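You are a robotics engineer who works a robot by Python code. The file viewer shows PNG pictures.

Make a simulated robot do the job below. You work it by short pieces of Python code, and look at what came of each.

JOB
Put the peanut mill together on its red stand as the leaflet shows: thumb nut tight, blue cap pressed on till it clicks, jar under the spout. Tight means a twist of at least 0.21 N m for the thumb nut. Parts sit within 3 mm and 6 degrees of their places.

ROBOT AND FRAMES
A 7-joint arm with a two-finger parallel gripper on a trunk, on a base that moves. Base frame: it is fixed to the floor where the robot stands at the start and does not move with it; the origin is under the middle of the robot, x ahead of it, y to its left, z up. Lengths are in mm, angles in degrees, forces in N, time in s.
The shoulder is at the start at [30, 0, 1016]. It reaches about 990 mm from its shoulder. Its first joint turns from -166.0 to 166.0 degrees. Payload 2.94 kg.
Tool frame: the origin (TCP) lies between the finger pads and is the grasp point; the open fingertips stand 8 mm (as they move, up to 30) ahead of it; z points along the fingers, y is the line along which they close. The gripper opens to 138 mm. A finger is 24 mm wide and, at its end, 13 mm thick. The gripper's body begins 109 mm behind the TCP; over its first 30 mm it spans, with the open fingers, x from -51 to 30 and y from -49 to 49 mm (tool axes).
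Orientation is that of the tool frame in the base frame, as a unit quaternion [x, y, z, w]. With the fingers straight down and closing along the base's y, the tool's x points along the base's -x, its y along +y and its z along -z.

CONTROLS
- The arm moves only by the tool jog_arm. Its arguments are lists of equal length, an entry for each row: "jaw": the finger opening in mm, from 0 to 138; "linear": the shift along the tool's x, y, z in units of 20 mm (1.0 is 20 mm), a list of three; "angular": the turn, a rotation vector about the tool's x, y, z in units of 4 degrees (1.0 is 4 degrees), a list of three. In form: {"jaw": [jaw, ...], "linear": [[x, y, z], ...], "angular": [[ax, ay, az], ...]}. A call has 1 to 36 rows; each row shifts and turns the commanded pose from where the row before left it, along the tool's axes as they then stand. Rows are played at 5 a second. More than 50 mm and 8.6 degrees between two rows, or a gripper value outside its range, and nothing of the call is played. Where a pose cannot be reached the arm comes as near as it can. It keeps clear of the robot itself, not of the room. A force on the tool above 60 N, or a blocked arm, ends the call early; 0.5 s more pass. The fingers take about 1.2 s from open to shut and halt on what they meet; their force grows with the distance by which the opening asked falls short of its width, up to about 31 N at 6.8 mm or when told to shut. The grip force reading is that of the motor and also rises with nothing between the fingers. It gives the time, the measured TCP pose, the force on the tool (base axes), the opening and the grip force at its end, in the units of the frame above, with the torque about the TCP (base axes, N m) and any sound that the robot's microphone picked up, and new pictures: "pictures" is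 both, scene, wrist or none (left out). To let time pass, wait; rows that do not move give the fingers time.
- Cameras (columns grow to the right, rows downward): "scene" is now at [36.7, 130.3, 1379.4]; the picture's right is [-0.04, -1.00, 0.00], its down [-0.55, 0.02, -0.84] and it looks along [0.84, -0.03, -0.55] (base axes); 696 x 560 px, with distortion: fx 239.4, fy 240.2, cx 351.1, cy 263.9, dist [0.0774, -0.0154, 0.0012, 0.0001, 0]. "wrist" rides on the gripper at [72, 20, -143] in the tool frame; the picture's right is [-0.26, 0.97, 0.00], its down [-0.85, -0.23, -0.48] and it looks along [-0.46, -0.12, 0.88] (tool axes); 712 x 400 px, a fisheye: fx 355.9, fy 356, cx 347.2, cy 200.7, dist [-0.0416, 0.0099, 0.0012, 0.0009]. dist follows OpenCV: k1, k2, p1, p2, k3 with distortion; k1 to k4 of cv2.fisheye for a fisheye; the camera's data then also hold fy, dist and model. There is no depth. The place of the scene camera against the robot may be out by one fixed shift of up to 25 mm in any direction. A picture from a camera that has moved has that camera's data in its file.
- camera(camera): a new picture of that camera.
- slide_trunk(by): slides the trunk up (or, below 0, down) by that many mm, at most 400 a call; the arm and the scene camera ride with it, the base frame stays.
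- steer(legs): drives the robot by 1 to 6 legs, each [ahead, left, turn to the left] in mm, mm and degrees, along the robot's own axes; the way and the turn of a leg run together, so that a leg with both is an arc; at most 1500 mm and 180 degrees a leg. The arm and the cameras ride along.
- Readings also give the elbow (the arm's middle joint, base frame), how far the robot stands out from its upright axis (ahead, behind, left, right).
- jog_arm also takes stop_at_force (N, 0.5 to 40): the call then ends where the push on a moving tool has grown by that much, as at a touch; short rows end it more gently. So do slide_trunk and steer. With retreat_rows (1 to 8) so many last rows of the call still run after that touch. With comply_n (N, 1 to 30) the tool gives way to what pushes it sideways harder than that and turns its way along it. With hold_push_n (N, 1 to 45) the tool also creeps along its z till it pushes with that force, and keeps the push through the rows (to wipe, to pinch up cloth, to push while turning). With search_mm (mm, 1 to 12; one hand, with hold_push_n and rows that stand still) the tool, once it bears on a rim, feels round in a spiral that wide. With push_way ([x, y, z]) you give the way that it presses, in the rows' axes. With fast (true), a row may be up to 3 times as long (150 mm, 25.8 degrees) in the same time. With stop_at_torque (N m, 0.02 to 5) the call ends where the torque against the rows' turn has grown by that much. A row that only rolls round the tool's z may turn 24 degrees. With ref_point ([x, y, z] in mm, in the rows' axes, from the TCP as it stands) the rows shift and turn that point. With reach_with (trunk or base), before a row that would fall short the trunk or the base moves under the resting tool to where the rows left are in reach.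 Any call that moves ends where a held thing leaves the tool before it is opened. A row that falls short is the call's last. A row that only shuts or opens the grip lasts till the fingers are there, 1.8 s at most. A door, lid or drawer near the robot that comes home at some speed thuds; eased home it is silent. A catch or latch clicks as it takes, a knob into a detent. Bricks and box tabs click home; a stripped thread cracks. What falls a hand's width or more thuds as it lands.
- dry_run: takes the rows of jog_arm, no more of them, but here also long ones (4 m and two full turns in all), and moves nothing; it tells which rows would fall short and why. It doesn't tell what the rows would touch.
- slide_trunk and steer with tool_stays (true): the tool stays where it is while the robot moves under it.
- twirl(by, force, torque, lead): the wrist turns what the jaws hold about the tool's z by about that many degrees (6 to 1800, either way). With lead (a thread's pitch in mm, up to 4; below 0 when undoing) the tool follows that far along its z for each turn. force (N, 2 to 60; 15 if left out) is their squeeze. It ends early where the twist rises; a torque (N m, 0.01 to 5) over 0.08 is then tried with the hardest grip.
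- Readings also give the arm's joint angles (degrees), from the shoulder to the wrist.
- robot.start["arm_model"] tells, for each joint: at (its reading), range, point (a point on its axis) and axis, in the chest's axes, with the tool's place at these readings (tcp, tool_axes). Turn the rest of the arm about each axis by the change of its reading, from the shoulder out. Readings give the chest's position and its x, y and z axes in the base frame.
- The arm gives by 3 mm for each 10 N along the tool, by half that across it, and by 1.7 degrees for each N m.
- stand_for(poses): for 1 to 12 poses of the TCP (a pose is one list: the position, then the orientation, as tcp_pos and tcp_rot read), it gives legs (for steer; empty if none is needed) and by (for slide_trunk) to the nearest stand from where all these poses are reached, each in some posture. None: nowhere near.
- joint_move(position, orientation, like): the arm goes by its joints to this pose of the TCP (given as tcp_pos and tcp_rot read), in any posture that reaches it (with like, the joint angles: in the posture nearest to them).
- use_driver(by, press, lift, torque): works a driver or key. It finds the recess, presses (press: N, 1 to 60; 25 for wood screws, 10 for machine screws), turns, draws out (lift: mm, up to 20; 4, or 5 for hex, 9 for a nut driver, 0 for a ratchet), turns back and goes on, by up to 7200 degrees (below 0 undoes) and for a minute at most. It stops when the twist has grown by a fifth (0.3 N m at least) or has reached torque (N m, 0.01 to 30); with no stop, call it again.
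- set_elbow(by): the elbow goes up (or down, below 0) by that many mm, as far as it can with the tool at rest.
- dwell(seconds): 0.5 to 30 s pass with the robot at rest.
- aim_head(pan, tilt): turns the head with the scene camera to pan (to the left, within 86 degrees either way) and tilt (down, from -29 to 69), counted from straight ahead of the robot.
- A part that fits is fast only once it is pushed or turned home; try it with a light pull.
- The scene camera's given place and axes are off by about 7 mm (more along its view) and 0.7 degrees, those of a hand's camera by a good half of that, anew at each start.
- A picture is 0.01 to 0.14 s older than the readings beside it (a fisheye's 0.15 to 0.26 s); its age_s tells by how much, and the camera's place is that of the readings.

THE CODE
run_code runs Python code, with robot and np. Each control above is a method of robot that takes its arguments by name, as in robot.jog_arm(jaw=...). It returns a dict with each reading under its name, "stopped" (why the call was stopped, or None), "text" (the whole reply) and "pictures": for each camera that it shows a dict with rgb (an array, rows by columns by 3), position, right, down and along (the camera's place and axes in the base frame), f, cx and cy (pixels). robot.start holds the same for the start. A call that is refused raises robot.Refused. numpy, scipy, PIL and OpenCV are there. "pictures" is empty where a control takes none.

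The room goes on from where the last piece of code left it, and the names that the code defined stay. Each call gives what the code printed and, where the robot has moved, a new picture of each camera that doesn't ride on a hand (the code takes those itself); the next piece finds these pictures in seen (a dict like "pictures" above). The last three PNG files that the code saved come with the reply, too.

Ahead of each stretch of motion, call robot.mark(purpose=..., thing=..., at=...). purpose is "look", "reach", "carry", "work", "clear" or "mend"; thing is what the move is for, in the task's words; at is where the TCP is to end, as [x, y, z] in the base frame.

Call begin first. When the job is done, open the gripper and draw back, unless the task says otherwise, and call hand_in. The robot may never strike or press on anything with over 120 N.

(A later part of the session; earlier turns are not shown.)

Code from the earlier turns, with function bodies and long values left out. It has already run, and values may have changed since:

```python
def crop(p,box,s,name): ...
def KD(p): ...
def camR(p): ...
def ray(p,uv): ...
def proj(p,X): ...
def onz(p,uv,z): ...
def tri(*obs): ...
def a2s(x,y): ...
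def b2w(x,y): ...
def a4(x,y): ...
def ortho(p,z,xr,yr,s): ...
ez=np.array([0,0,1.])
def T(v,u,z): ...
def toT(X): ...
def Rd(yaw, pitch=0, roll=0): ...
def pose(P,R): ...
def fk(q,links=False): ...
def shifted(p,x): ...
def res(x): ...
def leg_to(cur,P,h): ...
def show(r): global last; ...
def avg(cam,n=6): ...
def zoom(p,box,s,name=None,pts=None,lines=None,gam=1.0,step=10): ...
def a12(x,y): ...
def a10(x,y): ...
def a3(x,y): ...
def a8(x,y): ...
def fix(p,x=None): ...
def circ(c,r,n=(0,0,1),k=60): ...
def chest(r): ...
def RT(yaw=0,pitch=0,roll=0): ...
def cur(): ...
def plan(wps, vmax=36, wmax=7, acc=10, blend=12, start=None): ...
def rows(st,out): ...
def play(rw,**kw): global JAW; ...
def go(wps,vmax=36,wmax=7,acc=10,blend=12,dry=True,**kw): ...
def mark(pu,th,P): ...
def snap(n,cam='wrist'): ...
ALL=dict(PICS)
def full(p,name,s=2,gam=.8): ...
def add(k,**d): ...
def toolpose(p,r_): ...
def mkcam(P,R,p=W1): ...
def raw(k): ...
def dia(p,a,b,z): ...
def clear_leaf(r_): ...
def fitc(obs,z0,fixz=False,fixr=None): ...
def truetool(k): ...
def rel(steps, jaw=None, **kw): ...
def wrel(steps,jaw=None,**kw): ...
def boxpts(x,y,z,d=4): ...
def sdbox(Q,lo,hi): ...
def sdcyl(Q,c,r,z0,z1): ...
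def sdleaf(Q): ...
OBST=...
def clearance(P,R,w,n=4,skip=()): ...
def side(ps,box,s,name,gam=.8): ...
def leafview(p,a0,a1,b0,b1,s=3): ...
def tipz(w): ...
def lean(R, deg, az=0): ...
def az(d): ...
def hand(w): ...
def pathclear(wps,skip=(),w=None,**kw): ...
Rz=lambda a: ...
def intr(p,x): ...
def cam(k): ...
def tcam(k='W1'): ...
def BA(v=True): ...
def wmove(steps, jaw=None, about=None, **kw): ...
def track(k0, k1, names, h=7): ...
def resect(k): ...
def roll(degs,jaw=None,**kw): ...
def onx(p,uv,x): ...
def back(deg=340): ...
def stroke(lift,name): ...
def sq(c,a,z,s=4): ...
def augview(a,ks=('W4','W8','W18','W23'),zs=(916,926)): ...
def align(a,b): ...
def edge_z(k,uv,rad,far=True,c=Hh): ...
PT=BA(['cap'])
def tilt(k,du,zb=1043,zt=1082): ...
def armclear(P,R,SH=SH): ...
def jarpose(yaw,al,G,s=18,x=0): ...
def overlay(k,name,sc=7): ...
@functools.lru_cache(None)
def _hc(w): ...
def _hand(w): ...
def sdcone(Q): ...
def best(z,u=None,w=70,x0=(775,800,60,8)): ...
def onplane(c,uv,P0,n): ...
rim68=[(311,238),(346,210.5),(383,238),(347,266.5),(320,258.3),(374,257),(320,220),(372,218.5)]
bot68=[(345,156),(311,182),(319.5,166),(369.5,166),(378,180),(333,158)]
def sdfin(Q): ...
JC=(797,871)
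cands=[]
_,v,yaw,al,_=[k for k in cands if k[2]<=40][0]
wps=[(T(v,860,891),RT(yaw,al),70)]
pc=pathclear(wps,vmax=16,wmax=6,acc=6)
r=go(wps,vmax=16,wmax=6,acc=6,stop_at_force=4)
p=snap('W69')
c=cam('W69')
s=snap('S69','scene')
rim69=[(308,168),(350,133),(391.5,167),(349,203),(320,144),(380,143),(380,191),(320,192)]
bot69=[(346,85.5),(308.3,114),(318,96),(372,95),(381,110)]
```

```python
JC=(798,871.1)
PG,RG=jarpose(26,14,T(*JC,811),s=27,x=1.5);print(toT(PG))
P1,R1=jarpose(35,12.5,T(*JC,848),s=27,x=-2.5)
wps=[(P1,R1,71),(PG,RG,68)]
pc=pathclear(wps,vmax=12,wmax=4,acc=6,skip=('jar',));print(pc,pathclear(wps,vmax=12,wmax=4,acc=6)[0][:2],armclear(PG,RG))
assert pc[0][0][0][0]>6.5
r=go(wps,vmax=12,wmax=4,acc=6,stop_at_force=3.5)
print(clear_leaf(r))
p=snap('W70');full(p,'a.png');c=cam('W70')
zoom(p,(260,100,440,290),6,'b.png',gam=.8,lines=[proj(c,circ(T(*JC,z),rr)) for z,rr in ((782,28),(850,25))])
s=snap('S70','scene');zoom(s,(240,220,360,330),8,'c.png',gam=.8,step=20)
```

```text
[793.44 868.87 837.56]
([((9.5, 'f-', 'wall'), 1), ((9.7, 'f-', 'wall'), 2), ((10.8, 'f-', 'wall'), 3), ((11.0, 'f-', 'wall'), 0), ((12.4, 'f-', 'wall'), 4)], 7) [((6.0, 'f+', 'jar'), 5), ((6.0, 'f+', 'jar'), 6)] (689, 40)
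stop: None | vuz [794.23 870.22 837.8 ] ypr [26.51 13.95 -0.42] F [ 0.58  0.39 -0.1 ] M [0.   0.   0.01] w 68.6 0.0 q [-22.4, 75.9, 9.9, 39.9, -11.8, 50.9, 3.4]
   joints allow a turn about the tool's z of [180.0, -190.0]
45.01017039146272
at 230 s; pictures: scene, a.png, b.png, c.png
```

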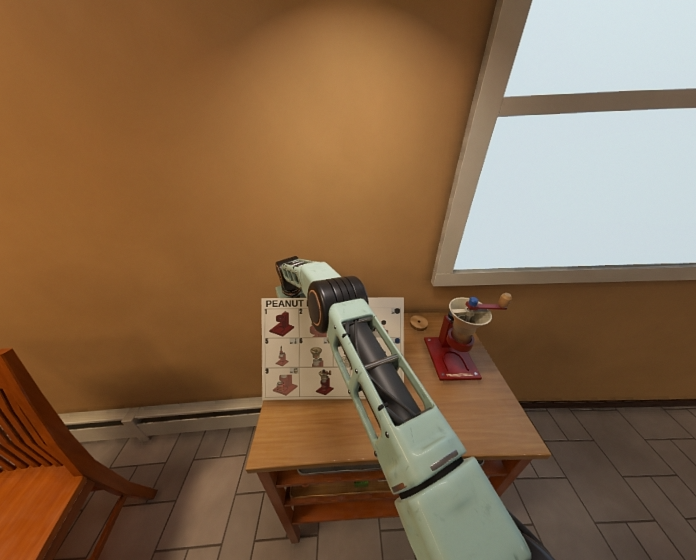

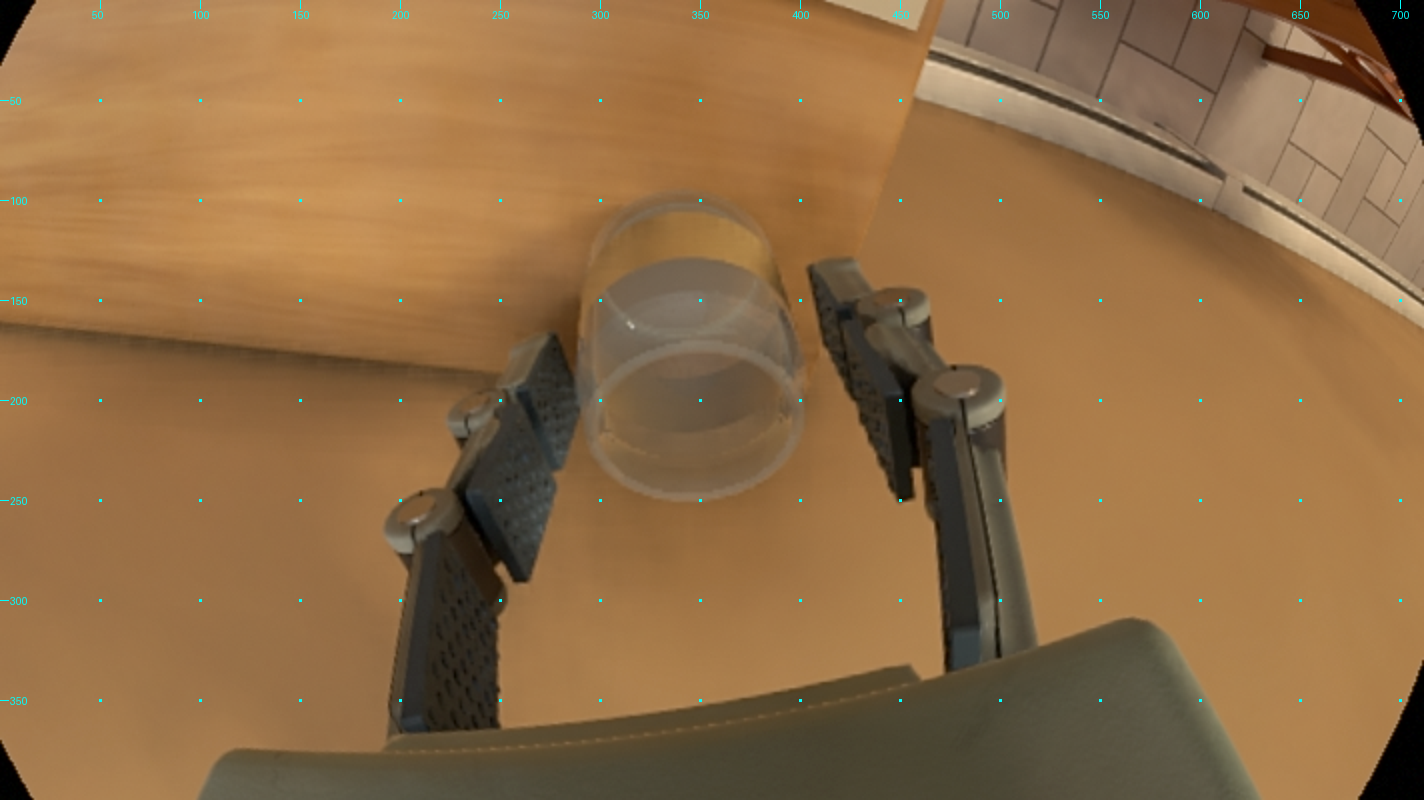

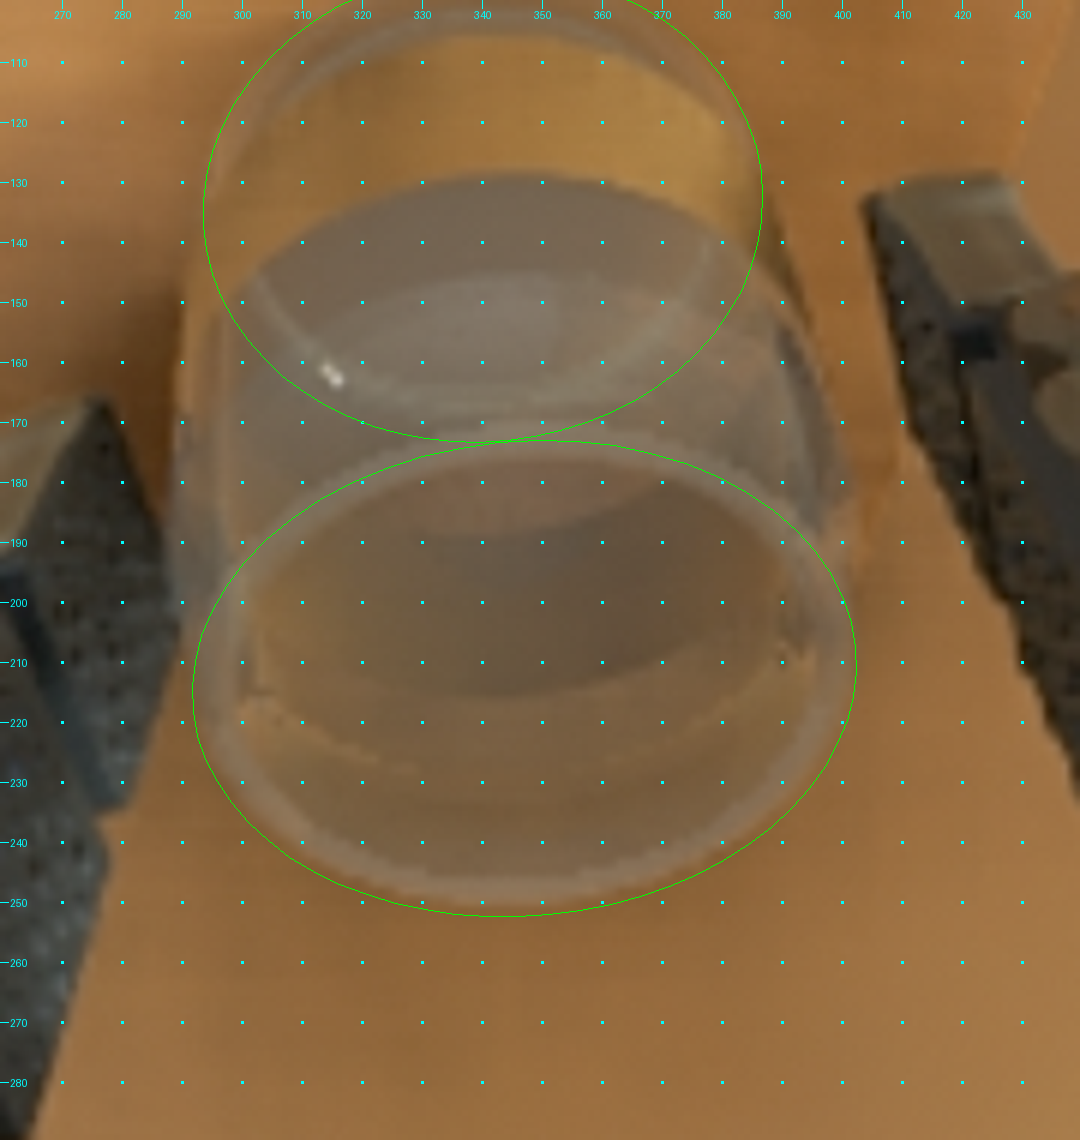

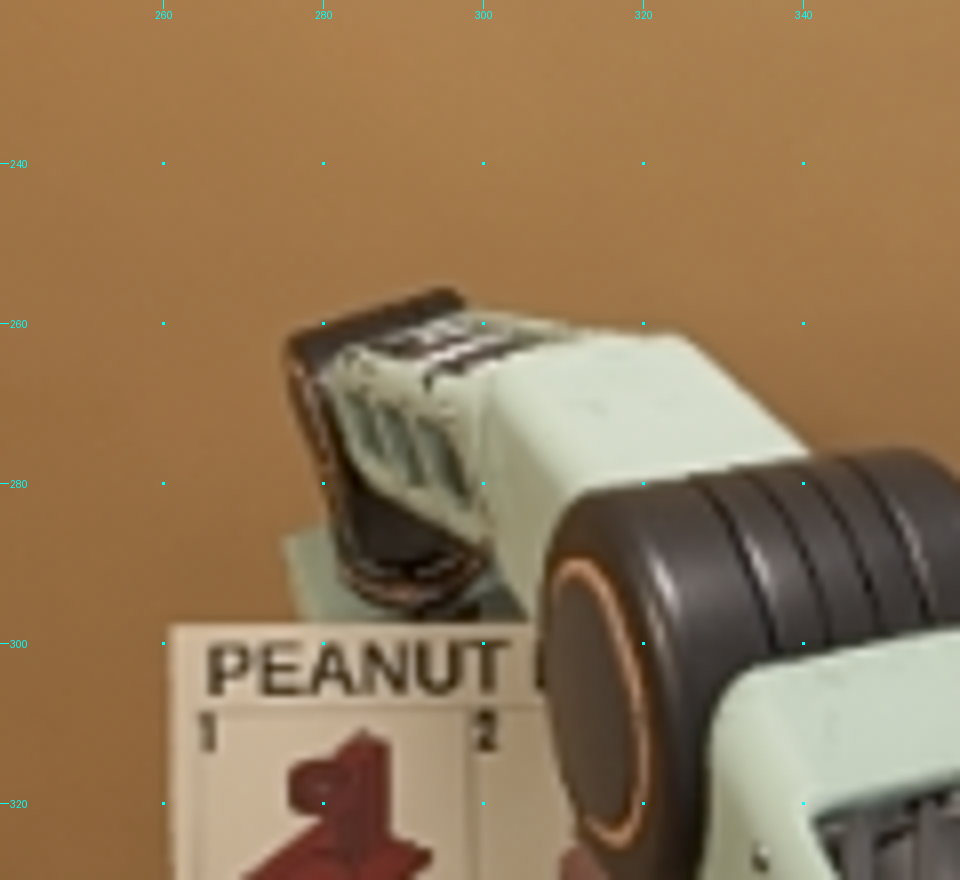

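```python
r=rel([(0,-.7,0),(0,0,0),(0,0,0)],jaw=[60,46,46])
p=snap('W71');side([ALL['W70'],p],(240,80,460,280),4,'a.png',.8)
```

```text
stop: None | vuz [794.11 868.22 838.3 ] ypr [26.43 14.14  0.18] F [-0.   -1.08 -0.9 ] M [ 0.    0.01 -0.01] w 55.0 24.7 q [-22.0, 75.8, 10.2, 40.3, -11.6, 50.4, 3.1]
   mean force [0.13, 0.03, 0.19]
   joints allow a turn about the tool's z of [180.0, -190.0]
at 231 s; pictures: scene, a.png
```

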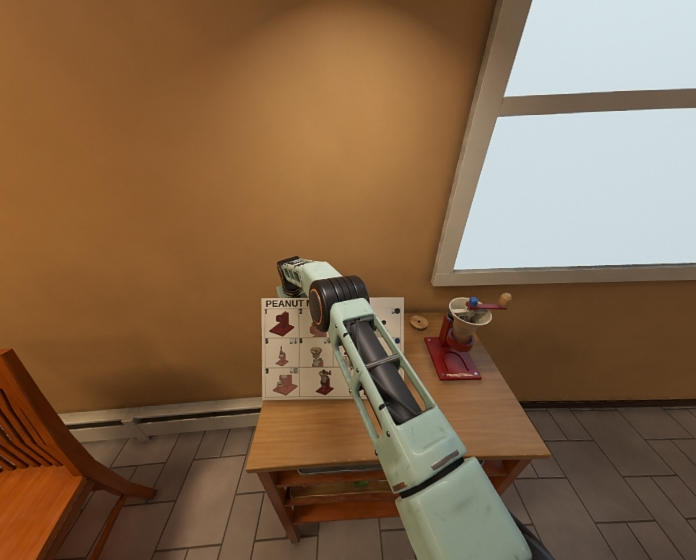

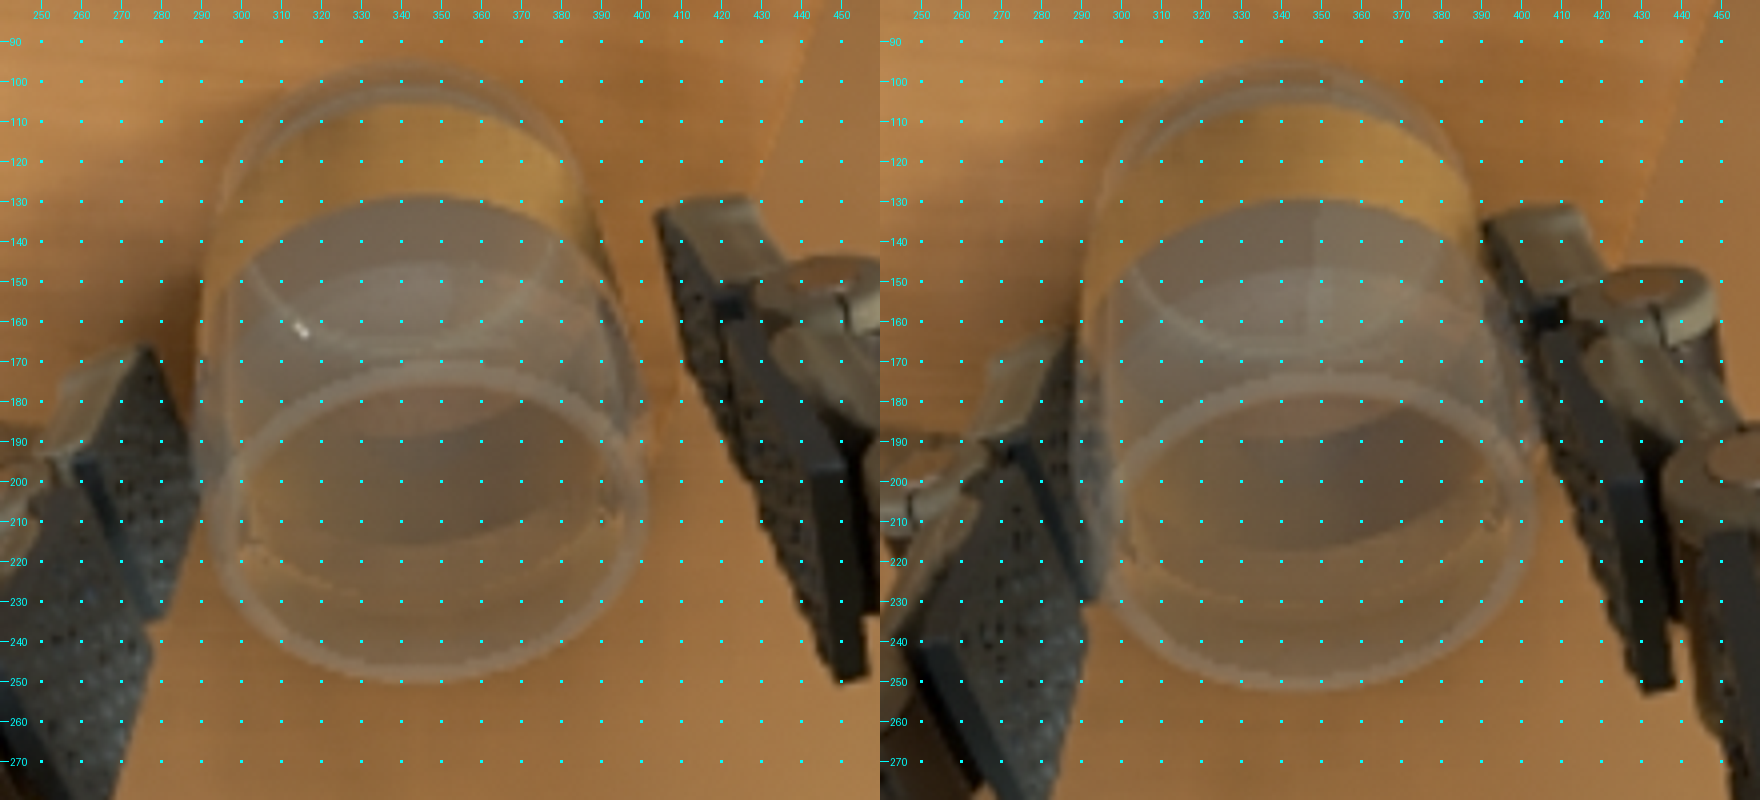

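```python
P,R=truetool('W71');c=cam('W71')
rim71=[(294,213),(348,172.5),(403.5,211),(346,253),(310,186),(388,184),(386,240),(308,240)]
Xr,_=fitc([(c,rim71)],849,fixz=True)
JB=R.inv().apply(np.r_[Xr[:2],781]-P);JU=R.inv().apply(ez);print(JB,JU,np.degrees(np.arctan2(-JU[0],-JU[2])))
def jarpts(JB,JU):
    a=np.cross([0,1,0],JU);a/=np.linalg.norm(a);b=np.cross(JU,a);t=np.linspace(0,2*np.pi,24)[:,None]
    return np.concatenate([JB+JU*h+rr*(a*np.cos(t)+b*np.sin(t)) for h,rr in ((0,28),(15,28),(30,28),(45,28),(57,28),(68,25))])
HELD=jarpts(JB,JU);OBST.pop('jar')
OBST['plate']=lambda Q:sdbox(Q,(560,247,777),(718,380,790))
wps=[(T(781,843,860),RT(48,14.1),0),(T(768,795,900),RT(74,14.1)),(T(762,700,1070),RT(76,14.1)),(T(725,600,1142),RT(58,14.1)),(T(610,510,1138),RT(28,14.1)),(T(505,400,1010),RT(6,14.1)),(T(512,318,905),RT(0,14.1)),(T(516,313.6,856),RT(0,14.1))]
kw=dict(vmax=46,wmax=8,acc=13,blend=22)
st,out=plan(wps,**kw);print(len(out))
for i,(P_,R_,j) in enumerate(out):print(i,toT(P_).round(),clearance(P_,R_,55,1,('table',)),armclear(P_,R_))
rw=rows(st,out);print(np.linalg.norm(rw['linear'],axis=1).max()*20,np.linalg.norm(rw['angular'],axis=1).max()*4)
if len(out)<=36:print(robot.dry_run(**rw)['text'])
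seq=[(w[0],w[1],55.) for w in wps]+[(*jarpose(0,a,T(520,313.6,812),s=20),66.) for a in (14,22,30,38,46,55)]+[(*jarpose(0,55,T(v,313.6,826),s=20),55.) for v in (520,560,590,620)]
d=robot.dry_run(**rows(cur(),seq));print(d['text'],d.keys())
```

```text
circle [799.21 870.44 849.  ] dia 50.33 rms 0.36
[ 9.32 -0.61 56.59] [-0.25  0.   -0.97] 14.2077263828727
29
0 [793. 866. 840.] [(15.1, 'f-', 'wall')] (687, 43)
1 [791. 862. 844.] [(15.1, 'f-', 'wall')] (683, 47)
2 [787. 855. 850.] [(15.4, 'f-', 'wall')] (678, 53)
3 [782. 845. 858.] [(16.6, 'f-', 'wall')] (672, 62)
4 [778. 832. 869.] [(18.2, 'f-', 'wall')] (667, 73)
5 [774. 818. 881.] [(20.5, 'f-', 'wall')] (664, 85)
6 [770. 803. 894.] [(23.7, 'f-', 'wall')] (662, 98)
7 [767. 785. 918.] [(26.7, 'f-', 'wall')] (659, 121)
8 [766. 763. 957.] [(28.5, 'f-', 'wall')] (654, 156)
9 [765. 741. 997.] [(30.3, 'f-', 'wall')] (653, 193)
10 [ 763.  718. 1037.] [(32.0, 'f-', 'wall')] (655, 229)
11 [ 759.  693. 1073.] [(36.8, 'f-', 'wall')] (655, 262)
12 [ 747.  659. 1100.] [(49.5, 'f-', 'wall')] (641, 286)
13 [ 733.  623. 1125.] [(54.9, 'held', 'leaf')] (628, 308)
14 [ 714.  592. 1141.] [(51.8, 'held', 'leaf')] (609, 321)
15 [ 684.  568. 1141.] [(41.0, 'held', 'leaf')] (576, 320)
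16 [ 654.  544. 1140.] [(39.7, 'held', 'leaf')] (543, 323)
17 [ 623.  520. 1138.] [(38.1, 'held', 'leaf')] (513, 328)
18 [ 597.  496. 1121.] [(32.7, 'held', 'leaf')] (481, 321)
19 [ 572.  471. 1092.] [(42.6, 'held', 'leaf')] (448, 307)
20 [ 548.  445. 1063.] [(41.1, 'f-', 'hopper')] (418, 296)
21 [ 524.  420. 1033.] [(36.5, 'f-', 'hopper')] (392, 291)
22 [ 507.  394. 1002.] [(42.8, 'f-', 'hopper')] (375, 286)
23 [508. 366. 967.] [(46.9, 'f-', 'hopper')] (379, 273)
24 [510. 338. 931.] [(30.1, 'body', 'hopper')] (389, 264)
25 [512. 321. 901.] [(28.7, 'body', 'hopper')] (398, 258)
26 [514. 315. 876.] [(31.5, 'body', 'hopper')] (404, 251)
27 [516. 314. 861.] [(18.1, 'held', 'plate')] (407, 246)
28 [516. 314. 856.] [(14.3, 'held', 'plate')] (408, 244)
45.57588868805492 7.926241510966065
every row is in reach
every row is in reach dict_keys(['stopped', 'text', 'every row is in reach', 'pictures'])
at 231 s; pictures: scene
```

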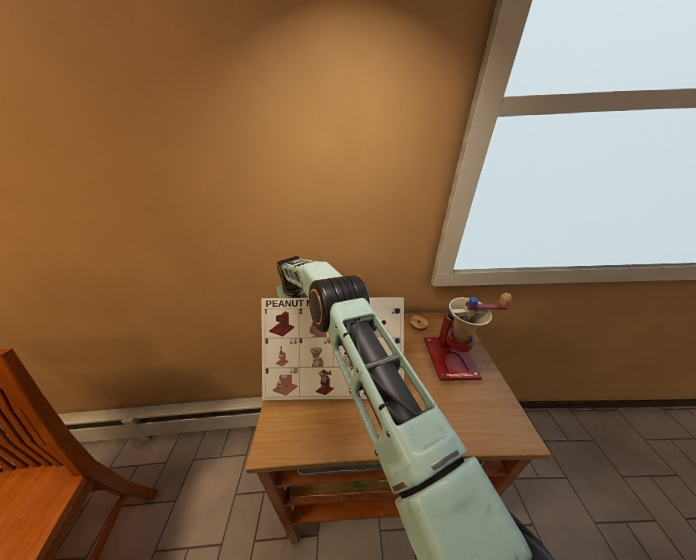

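```python
wps=[(T(790,860,851),RT(34,14.1),0),(T(781,841,864),RT(48,14.1),0),(T(768,795,902),RT(74,14.1)),(T(762,700,1070),RT(76,14.1)),(T(725,600,1146),RT(58,14.1)),(T(606,508,1142),RT(28,14.1)),(T(494,404,1010),RT(6,14.1)),(T(503,320,905),RT(0,14.1)),(T(513,313.6,854),RT(0,14.1))]
kw=dict(vmax=41,wmax=7.5,acc=12,blend=22)
st,out=plan(wps,**kw);out=[(a,b,0.) for a,b,_ in out];print(len(out),sorted(clearance(a,b,55,1,('table',))[0] for a,b,_ in out)[:3])
rw=rows(st,out);assert len(out)<=36 and robot.dry_run(**rw)['every row is in reach'] is not False
mark('carry','jar',T(513,313.6,837))
r=play(rw)
p=snap('W72');full(p,'a.png');side([ALL['W71'],p],(240,80,460,280),3,'b.png',.8)
s=snap('S72','scene')
```

```text
32 [(14.8, 'f-', 'wall'), (15.0, 'f-', 'wall'), (15.1, 'f-', 'wall')]
stop: None | vuz [510.68 314.26 857.  ] ypr [-0.22 14.06 -0.06] F [-0.86 -0.33 -0.7 ] M [-0.01  0.    0.  ] w 55.0 24.7 q [45.4, 37.6, 12.5, 121.8, 3.6, 9.7, -39.5]
   joints allow a turn about the tool's z of [270.0, -200.0]
at 238 s; pictures: scene, a.png, b.png
```

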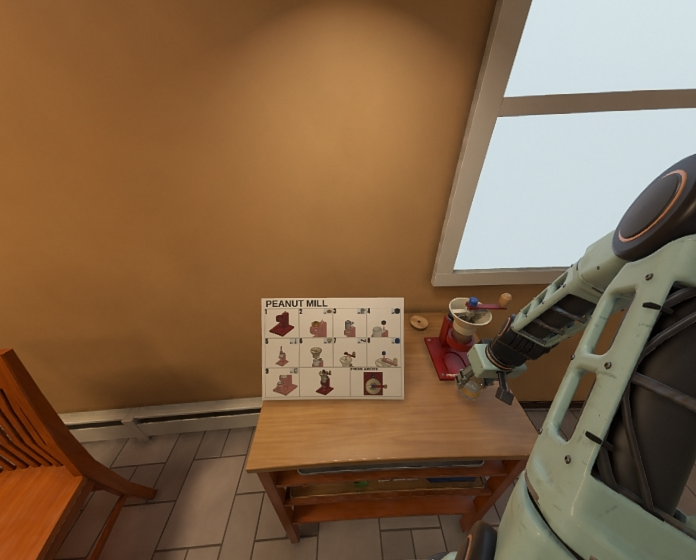

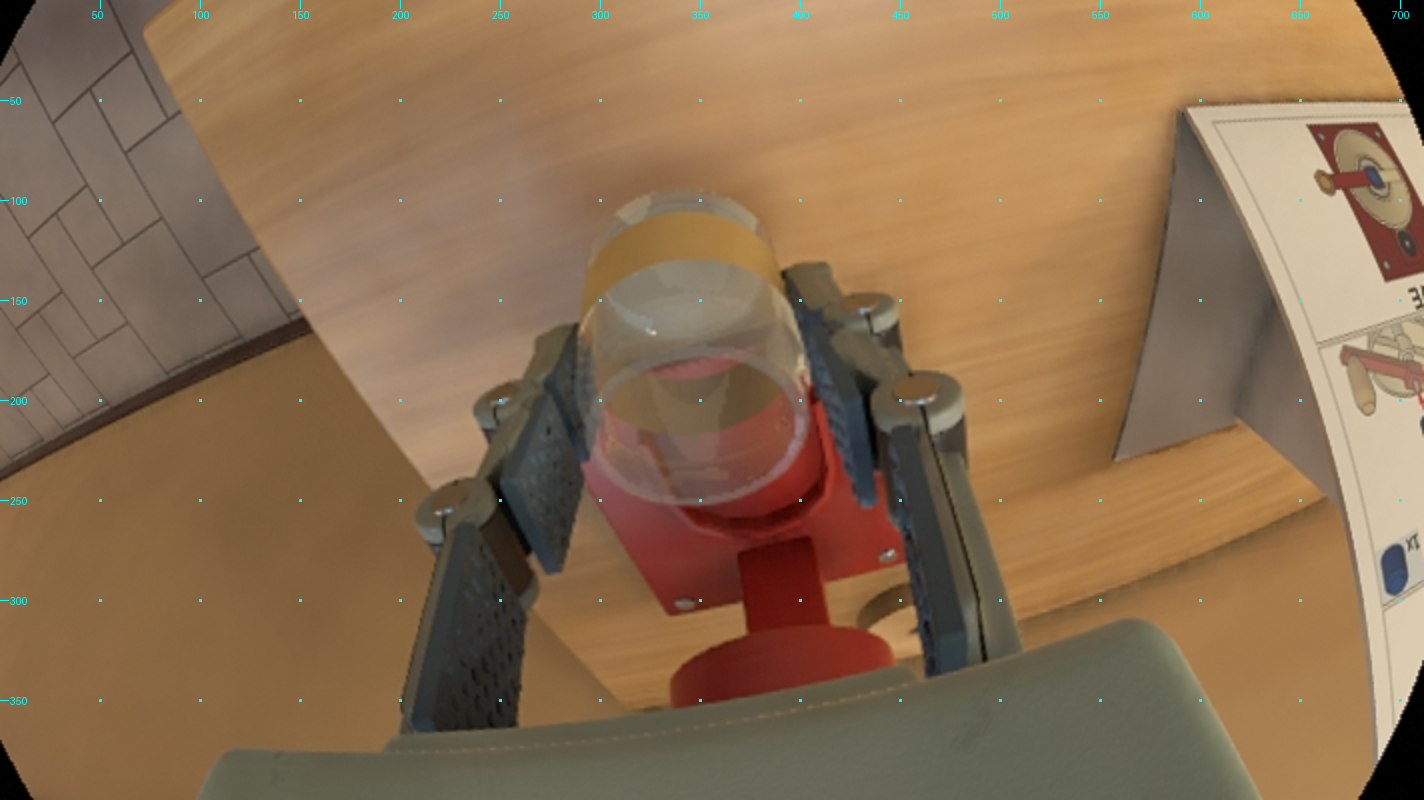

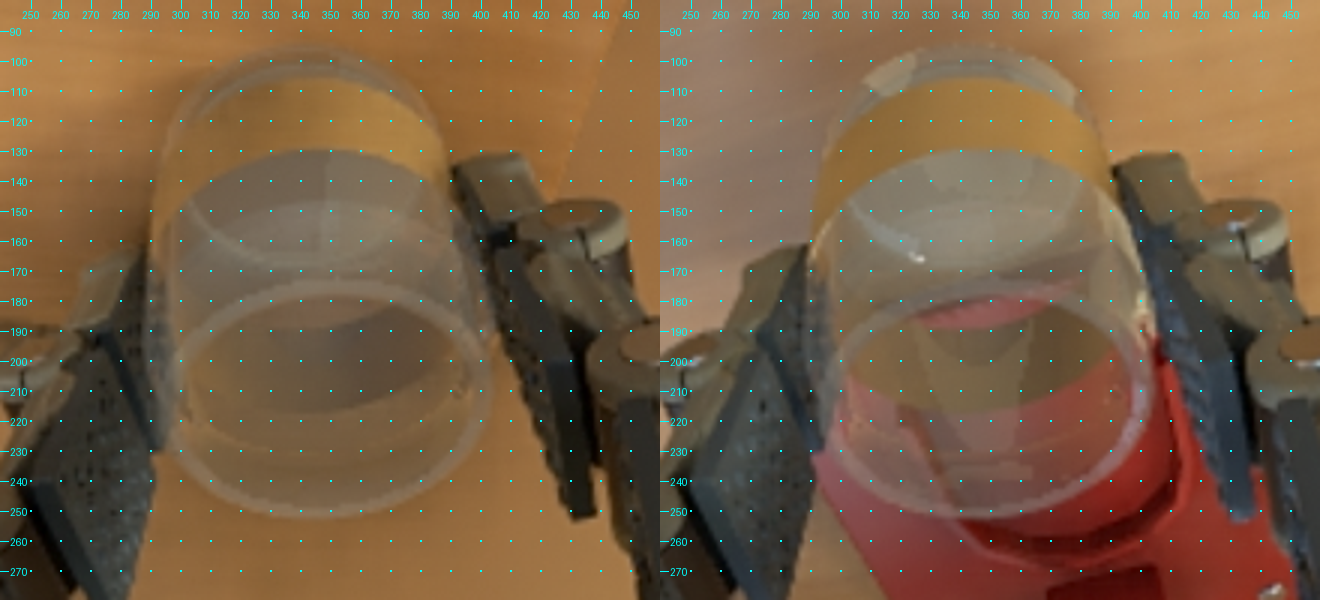

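```python
r=wmove([(1,0,-5),(1,0,-5),(0,0,-4)]+[(0,0,-2)]*7,stop_at_force=3)
p=snap('W73');full(p,'a.png')
c=cam('W72')
zoom(ALL['W72'],(300,200,460,330),7,'b.png',gam=.8,pts=[proj(c,PT[n]) for n in ('sBR','sBL')],lines=[proj(c,circ(T(620,313.6,790),28))])
```

```text
stop: stopped in row 7: the force on the tool changed by as much as was asked; the commanded pose now lies on the row's line, as far along as the tool got | vuz [514.15 315.36 838.2 ] ypr [-0.22 14.06 -0.06] F [-0.53 -0.47 -0.5 ] M [ 0.01  0.01 -0.01] w 55.0 24.8 q [44.9, 40.4, 12.1, 121.2, 3.3, 7.6, -39.5]
   joints allow a turn about the tool's z of [270.0, -200.0]
   stopped in row 7 the force on the tool changed by as much as was asked; the commanded pose now lies on the row's line, as far along as the tool got
at 240 s; pictures: scene, a.png, b.png
```

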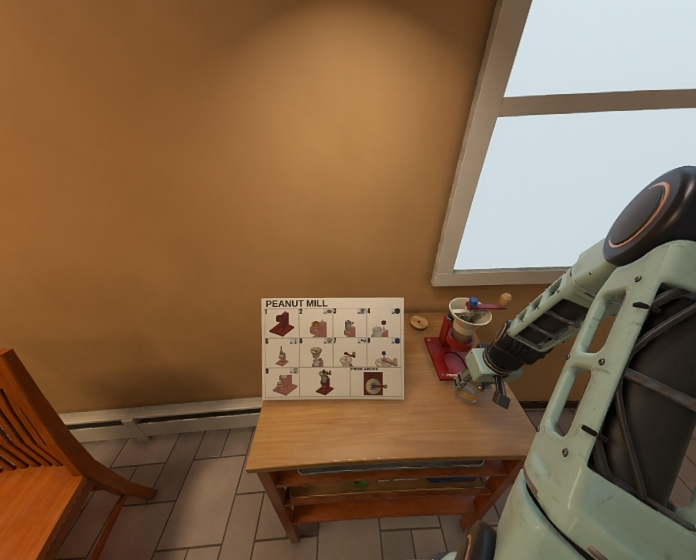

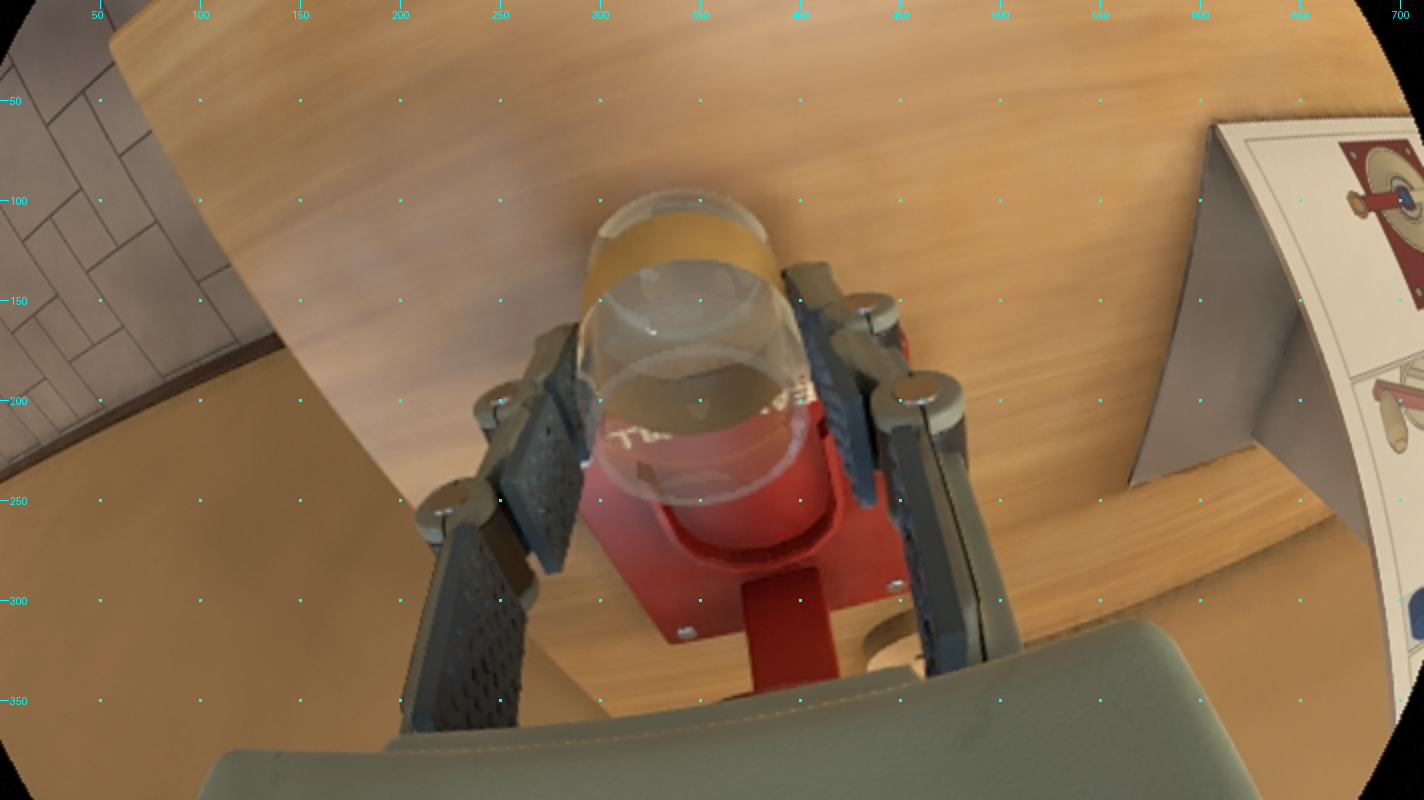

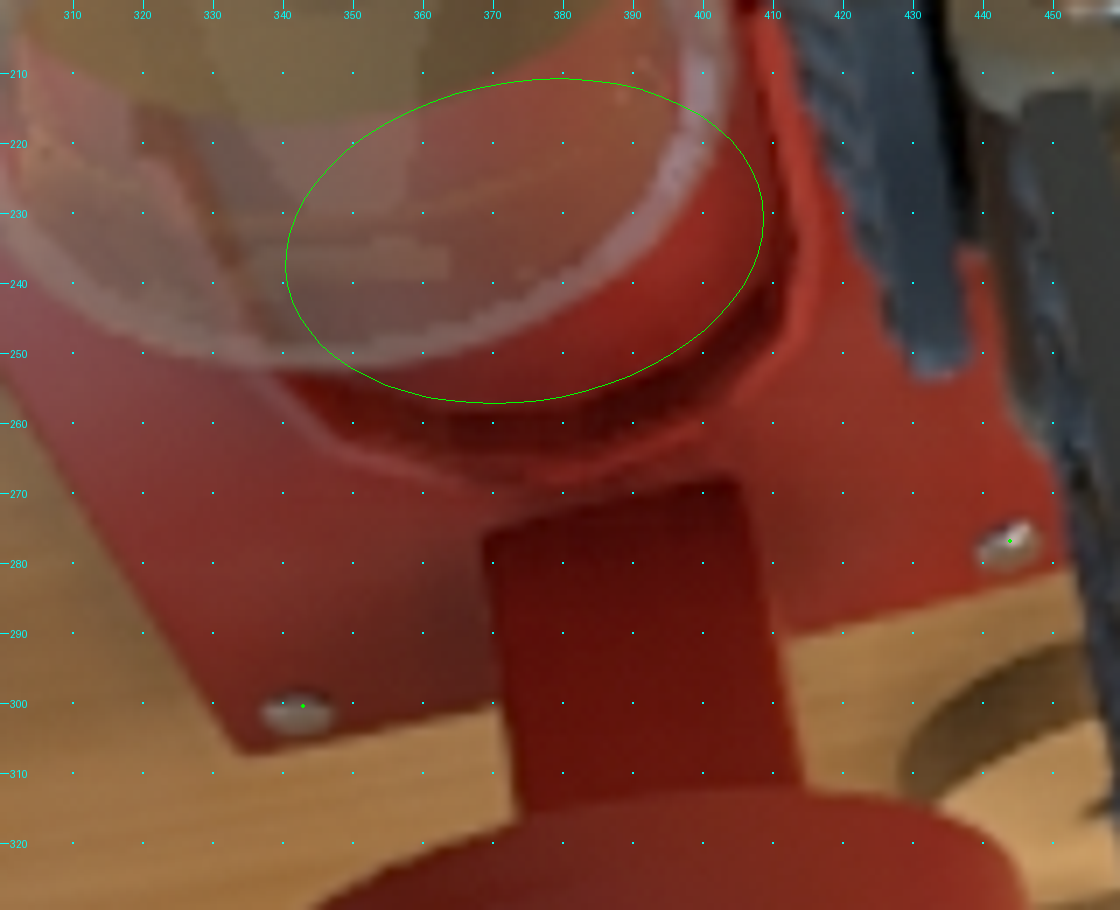

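```python
P,R=cur();J0=P+R.apply(JB*[1,0,1]);print(toT(J0));HELD=None
jv=toT(J0);OBST['jar']=lambda Q:np.minimum(sdcyl(Q,jv[:2],28,777,842),sdcyl(Q,jv[:2],25.3,777,851))
out=[(P,R,69.)]
ts=np.cumsum([.06,.12,.16,.17,.17,.16,.11,.05])
for t in ts:
    al=14.06+(55-14.06)*t;out.append((*jarpose(0,al,np.r_[J0[:2],811.7+.8*t],s=27-7*t,x=1.7*(1-t)),69.))
print([clearance(a,b,69,2) for a,b,_ in out[::2]])
rw=rows((P,R),out);print(robot.dry_run(**rw)['text'])
mark('reach','jar',out[-1][0])
r=play(rw)
p=snap('W74');full(p,'a.png')
s=snap('S74','scene');zoom(s,(400,280,600,460),5,'b.png',gam=.8,step=20)
```

```text
[518.86 315.29 781.04]
[[(6.4, 'f-', 'jar'), (6.5, 'f+', 'jar')], [(6.5, 'f+', 'jar'), (6.5, 'f-', 'jar')], [(6.5, 'f+', 'jar'), (6.5, 'f-', 'jar')], [(6.5, 'f+', 'jar'), (6.5, 'f-', 'jar')], [(6.5, 'f+', 'jar'), (6.5, 'f-', 'jar')]]
every row is in reach
stop: None | vuz [501.3  315.02 825.4 ] ypr [ 0.34 55.37 -0.6 ] F [-0.05  0.44 -0.7 ] M [0.01 0.02 0.01] w 68.8 0.1 q [96.4, 71.5, 37.8, 134.8, -36.1, -33.9, -52.5]
   joints allow a turn about the tool's z of [340.0, -240.0]
at 242 s; pictures: scene, a.png, b.png
```

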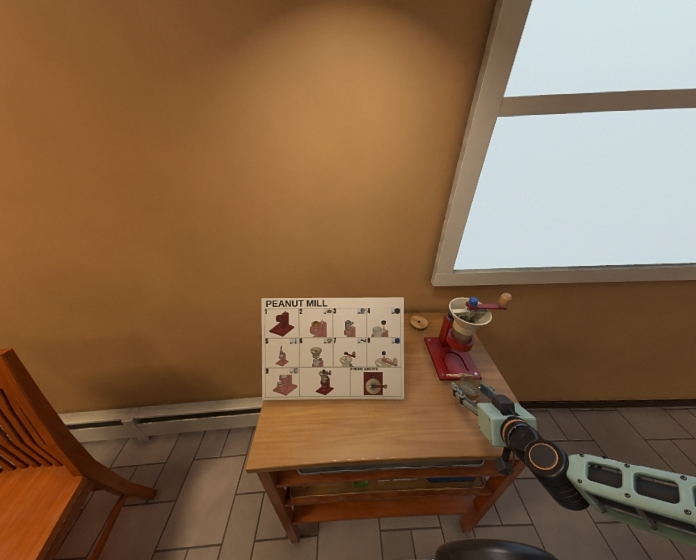

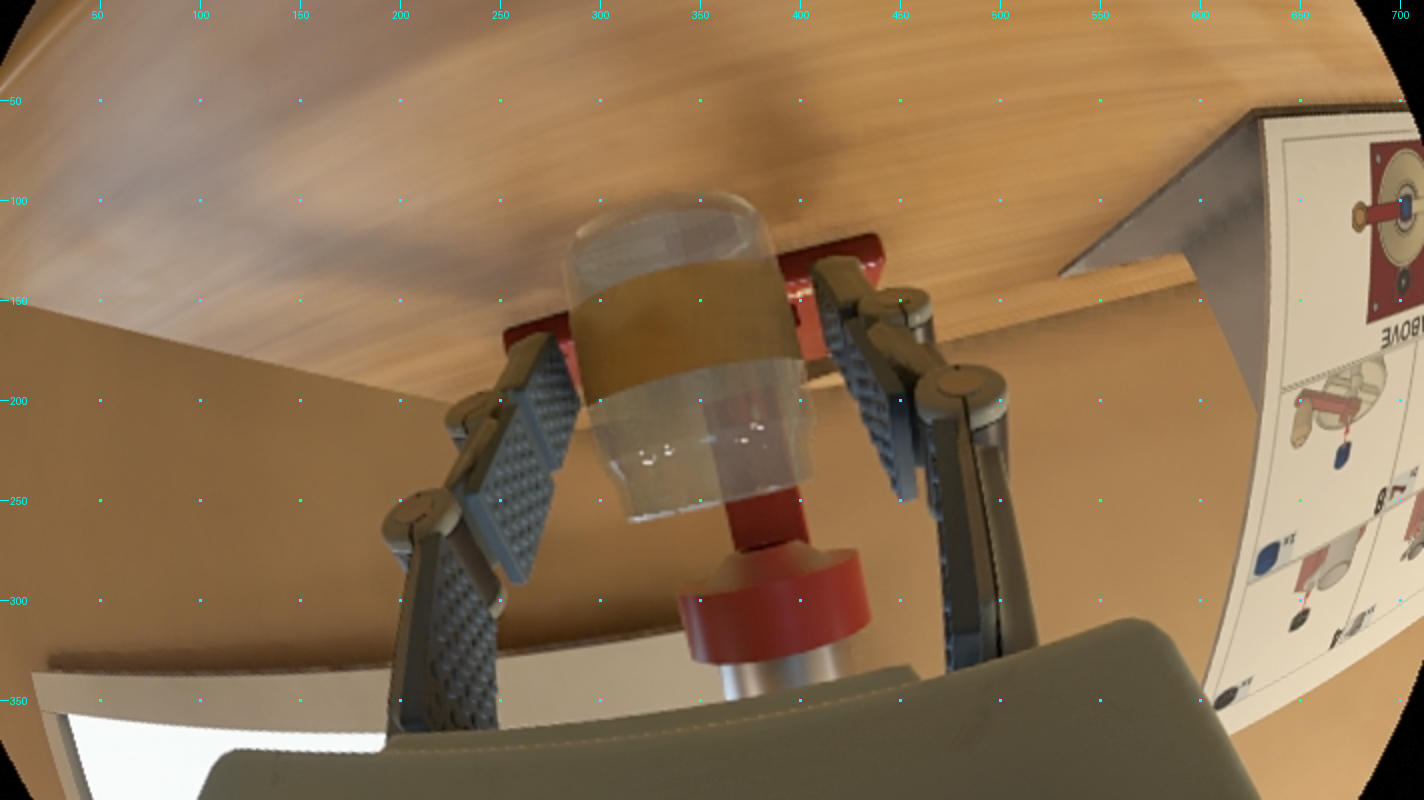

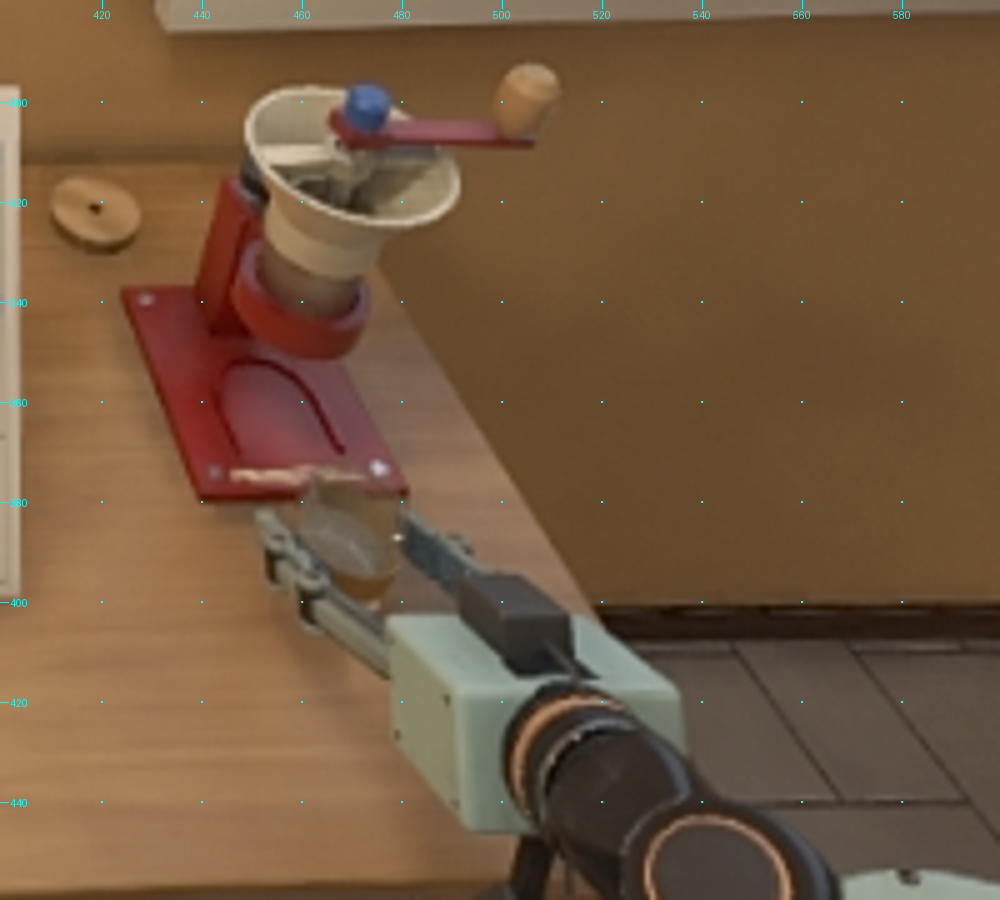

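```python
print(toT(last['elbow']));c=cam('W74');print(toT(truetool('W74')[0]),toT(c['position']))
rect=lambda z:np.array([T(*q,z) for q in ((561,249),(559.4,376.5),(716,378.5),(718,251),(561,249))])
zoom(ALL['W74'],(240,80,460,350),4.5,'a.png',gam=.8,lines=[proj(c,circ(T(*jv[:2],z),rr)) for z,rr in ((781,27.5),(849,25))]+[proj(c,circ(T(620,313.6,z),rr)) for z,rr in ((906,37.5),(882,37.5),(870,14))]+[proj(c,rect(790))],step=20)
```

```text
[  96.72  195.21 1253.6 ]
[501.2  314.98 825.93] [337.95 335.64 848.61]
at 242 s; pictures: a.png
```

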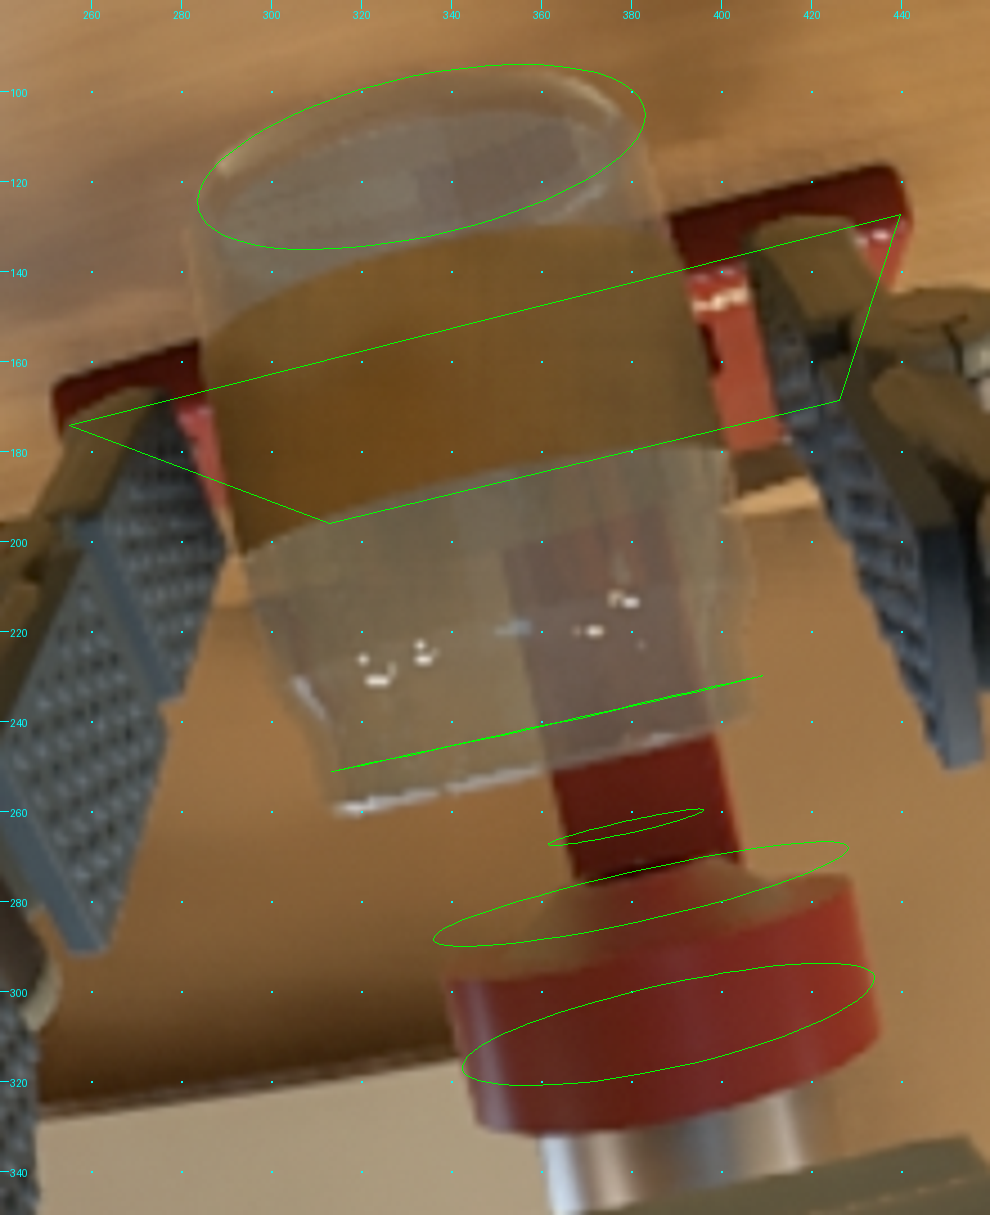

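```python
r=rel([(0,0,0),(0,0,0)],jaw=[60,0])
P,R=cur();PZ=P[2];print(r['grip_width'])
assert 53<r['grip_width']<57
p=snap('W75')
mark('carry','jar',T(603,313.6,833))
r=wmove([(0,0,5),(2,-.3,7),(10,-.5,2),(16,-.5,0),(16,-.4,0),(10,0,0),(3,0,0)],jaw=0)
p=snap('W76');side([ALL['W75'],p],(230,70,480,350),3.5,'a.png',.8)
s=snap('S76','scene');zoom(s,(415,310,525,420),9,'b.png',gam=.8,step=10)
```

```text
stop: None | vuz [501.03 315.07 824.3 ] ypr [ 0.28 54.84 -0.59] F [-0.56 -0.61  0.2 ] M [ 0.01 -0.04  0.  ] w 54.8 30.3 q [96.1, 71.3, 37.7, 134.7, -35.8, -33.9, -52.5]
   mean force [-0.07, 0.1, -0.29]
   joints allow a turn about the tool's z of [340.0, -240.0]
54.8
stop: None | vuz [558.52 313.91 837.7 ] ypr [ 0.28 54.84 -0.59] F [-0.17  0.25 -0.4 ] M [ 0.01 -0.   -0.04] w 54.8 29.9 q [87.4, 68.9, 40.7, 130.2, -28.0, -33.3, -50.0]
   joints allow a turn about the tool's z of [330.0, -250.0]
at 245 s; pictures: scene, a.png, b.png
```

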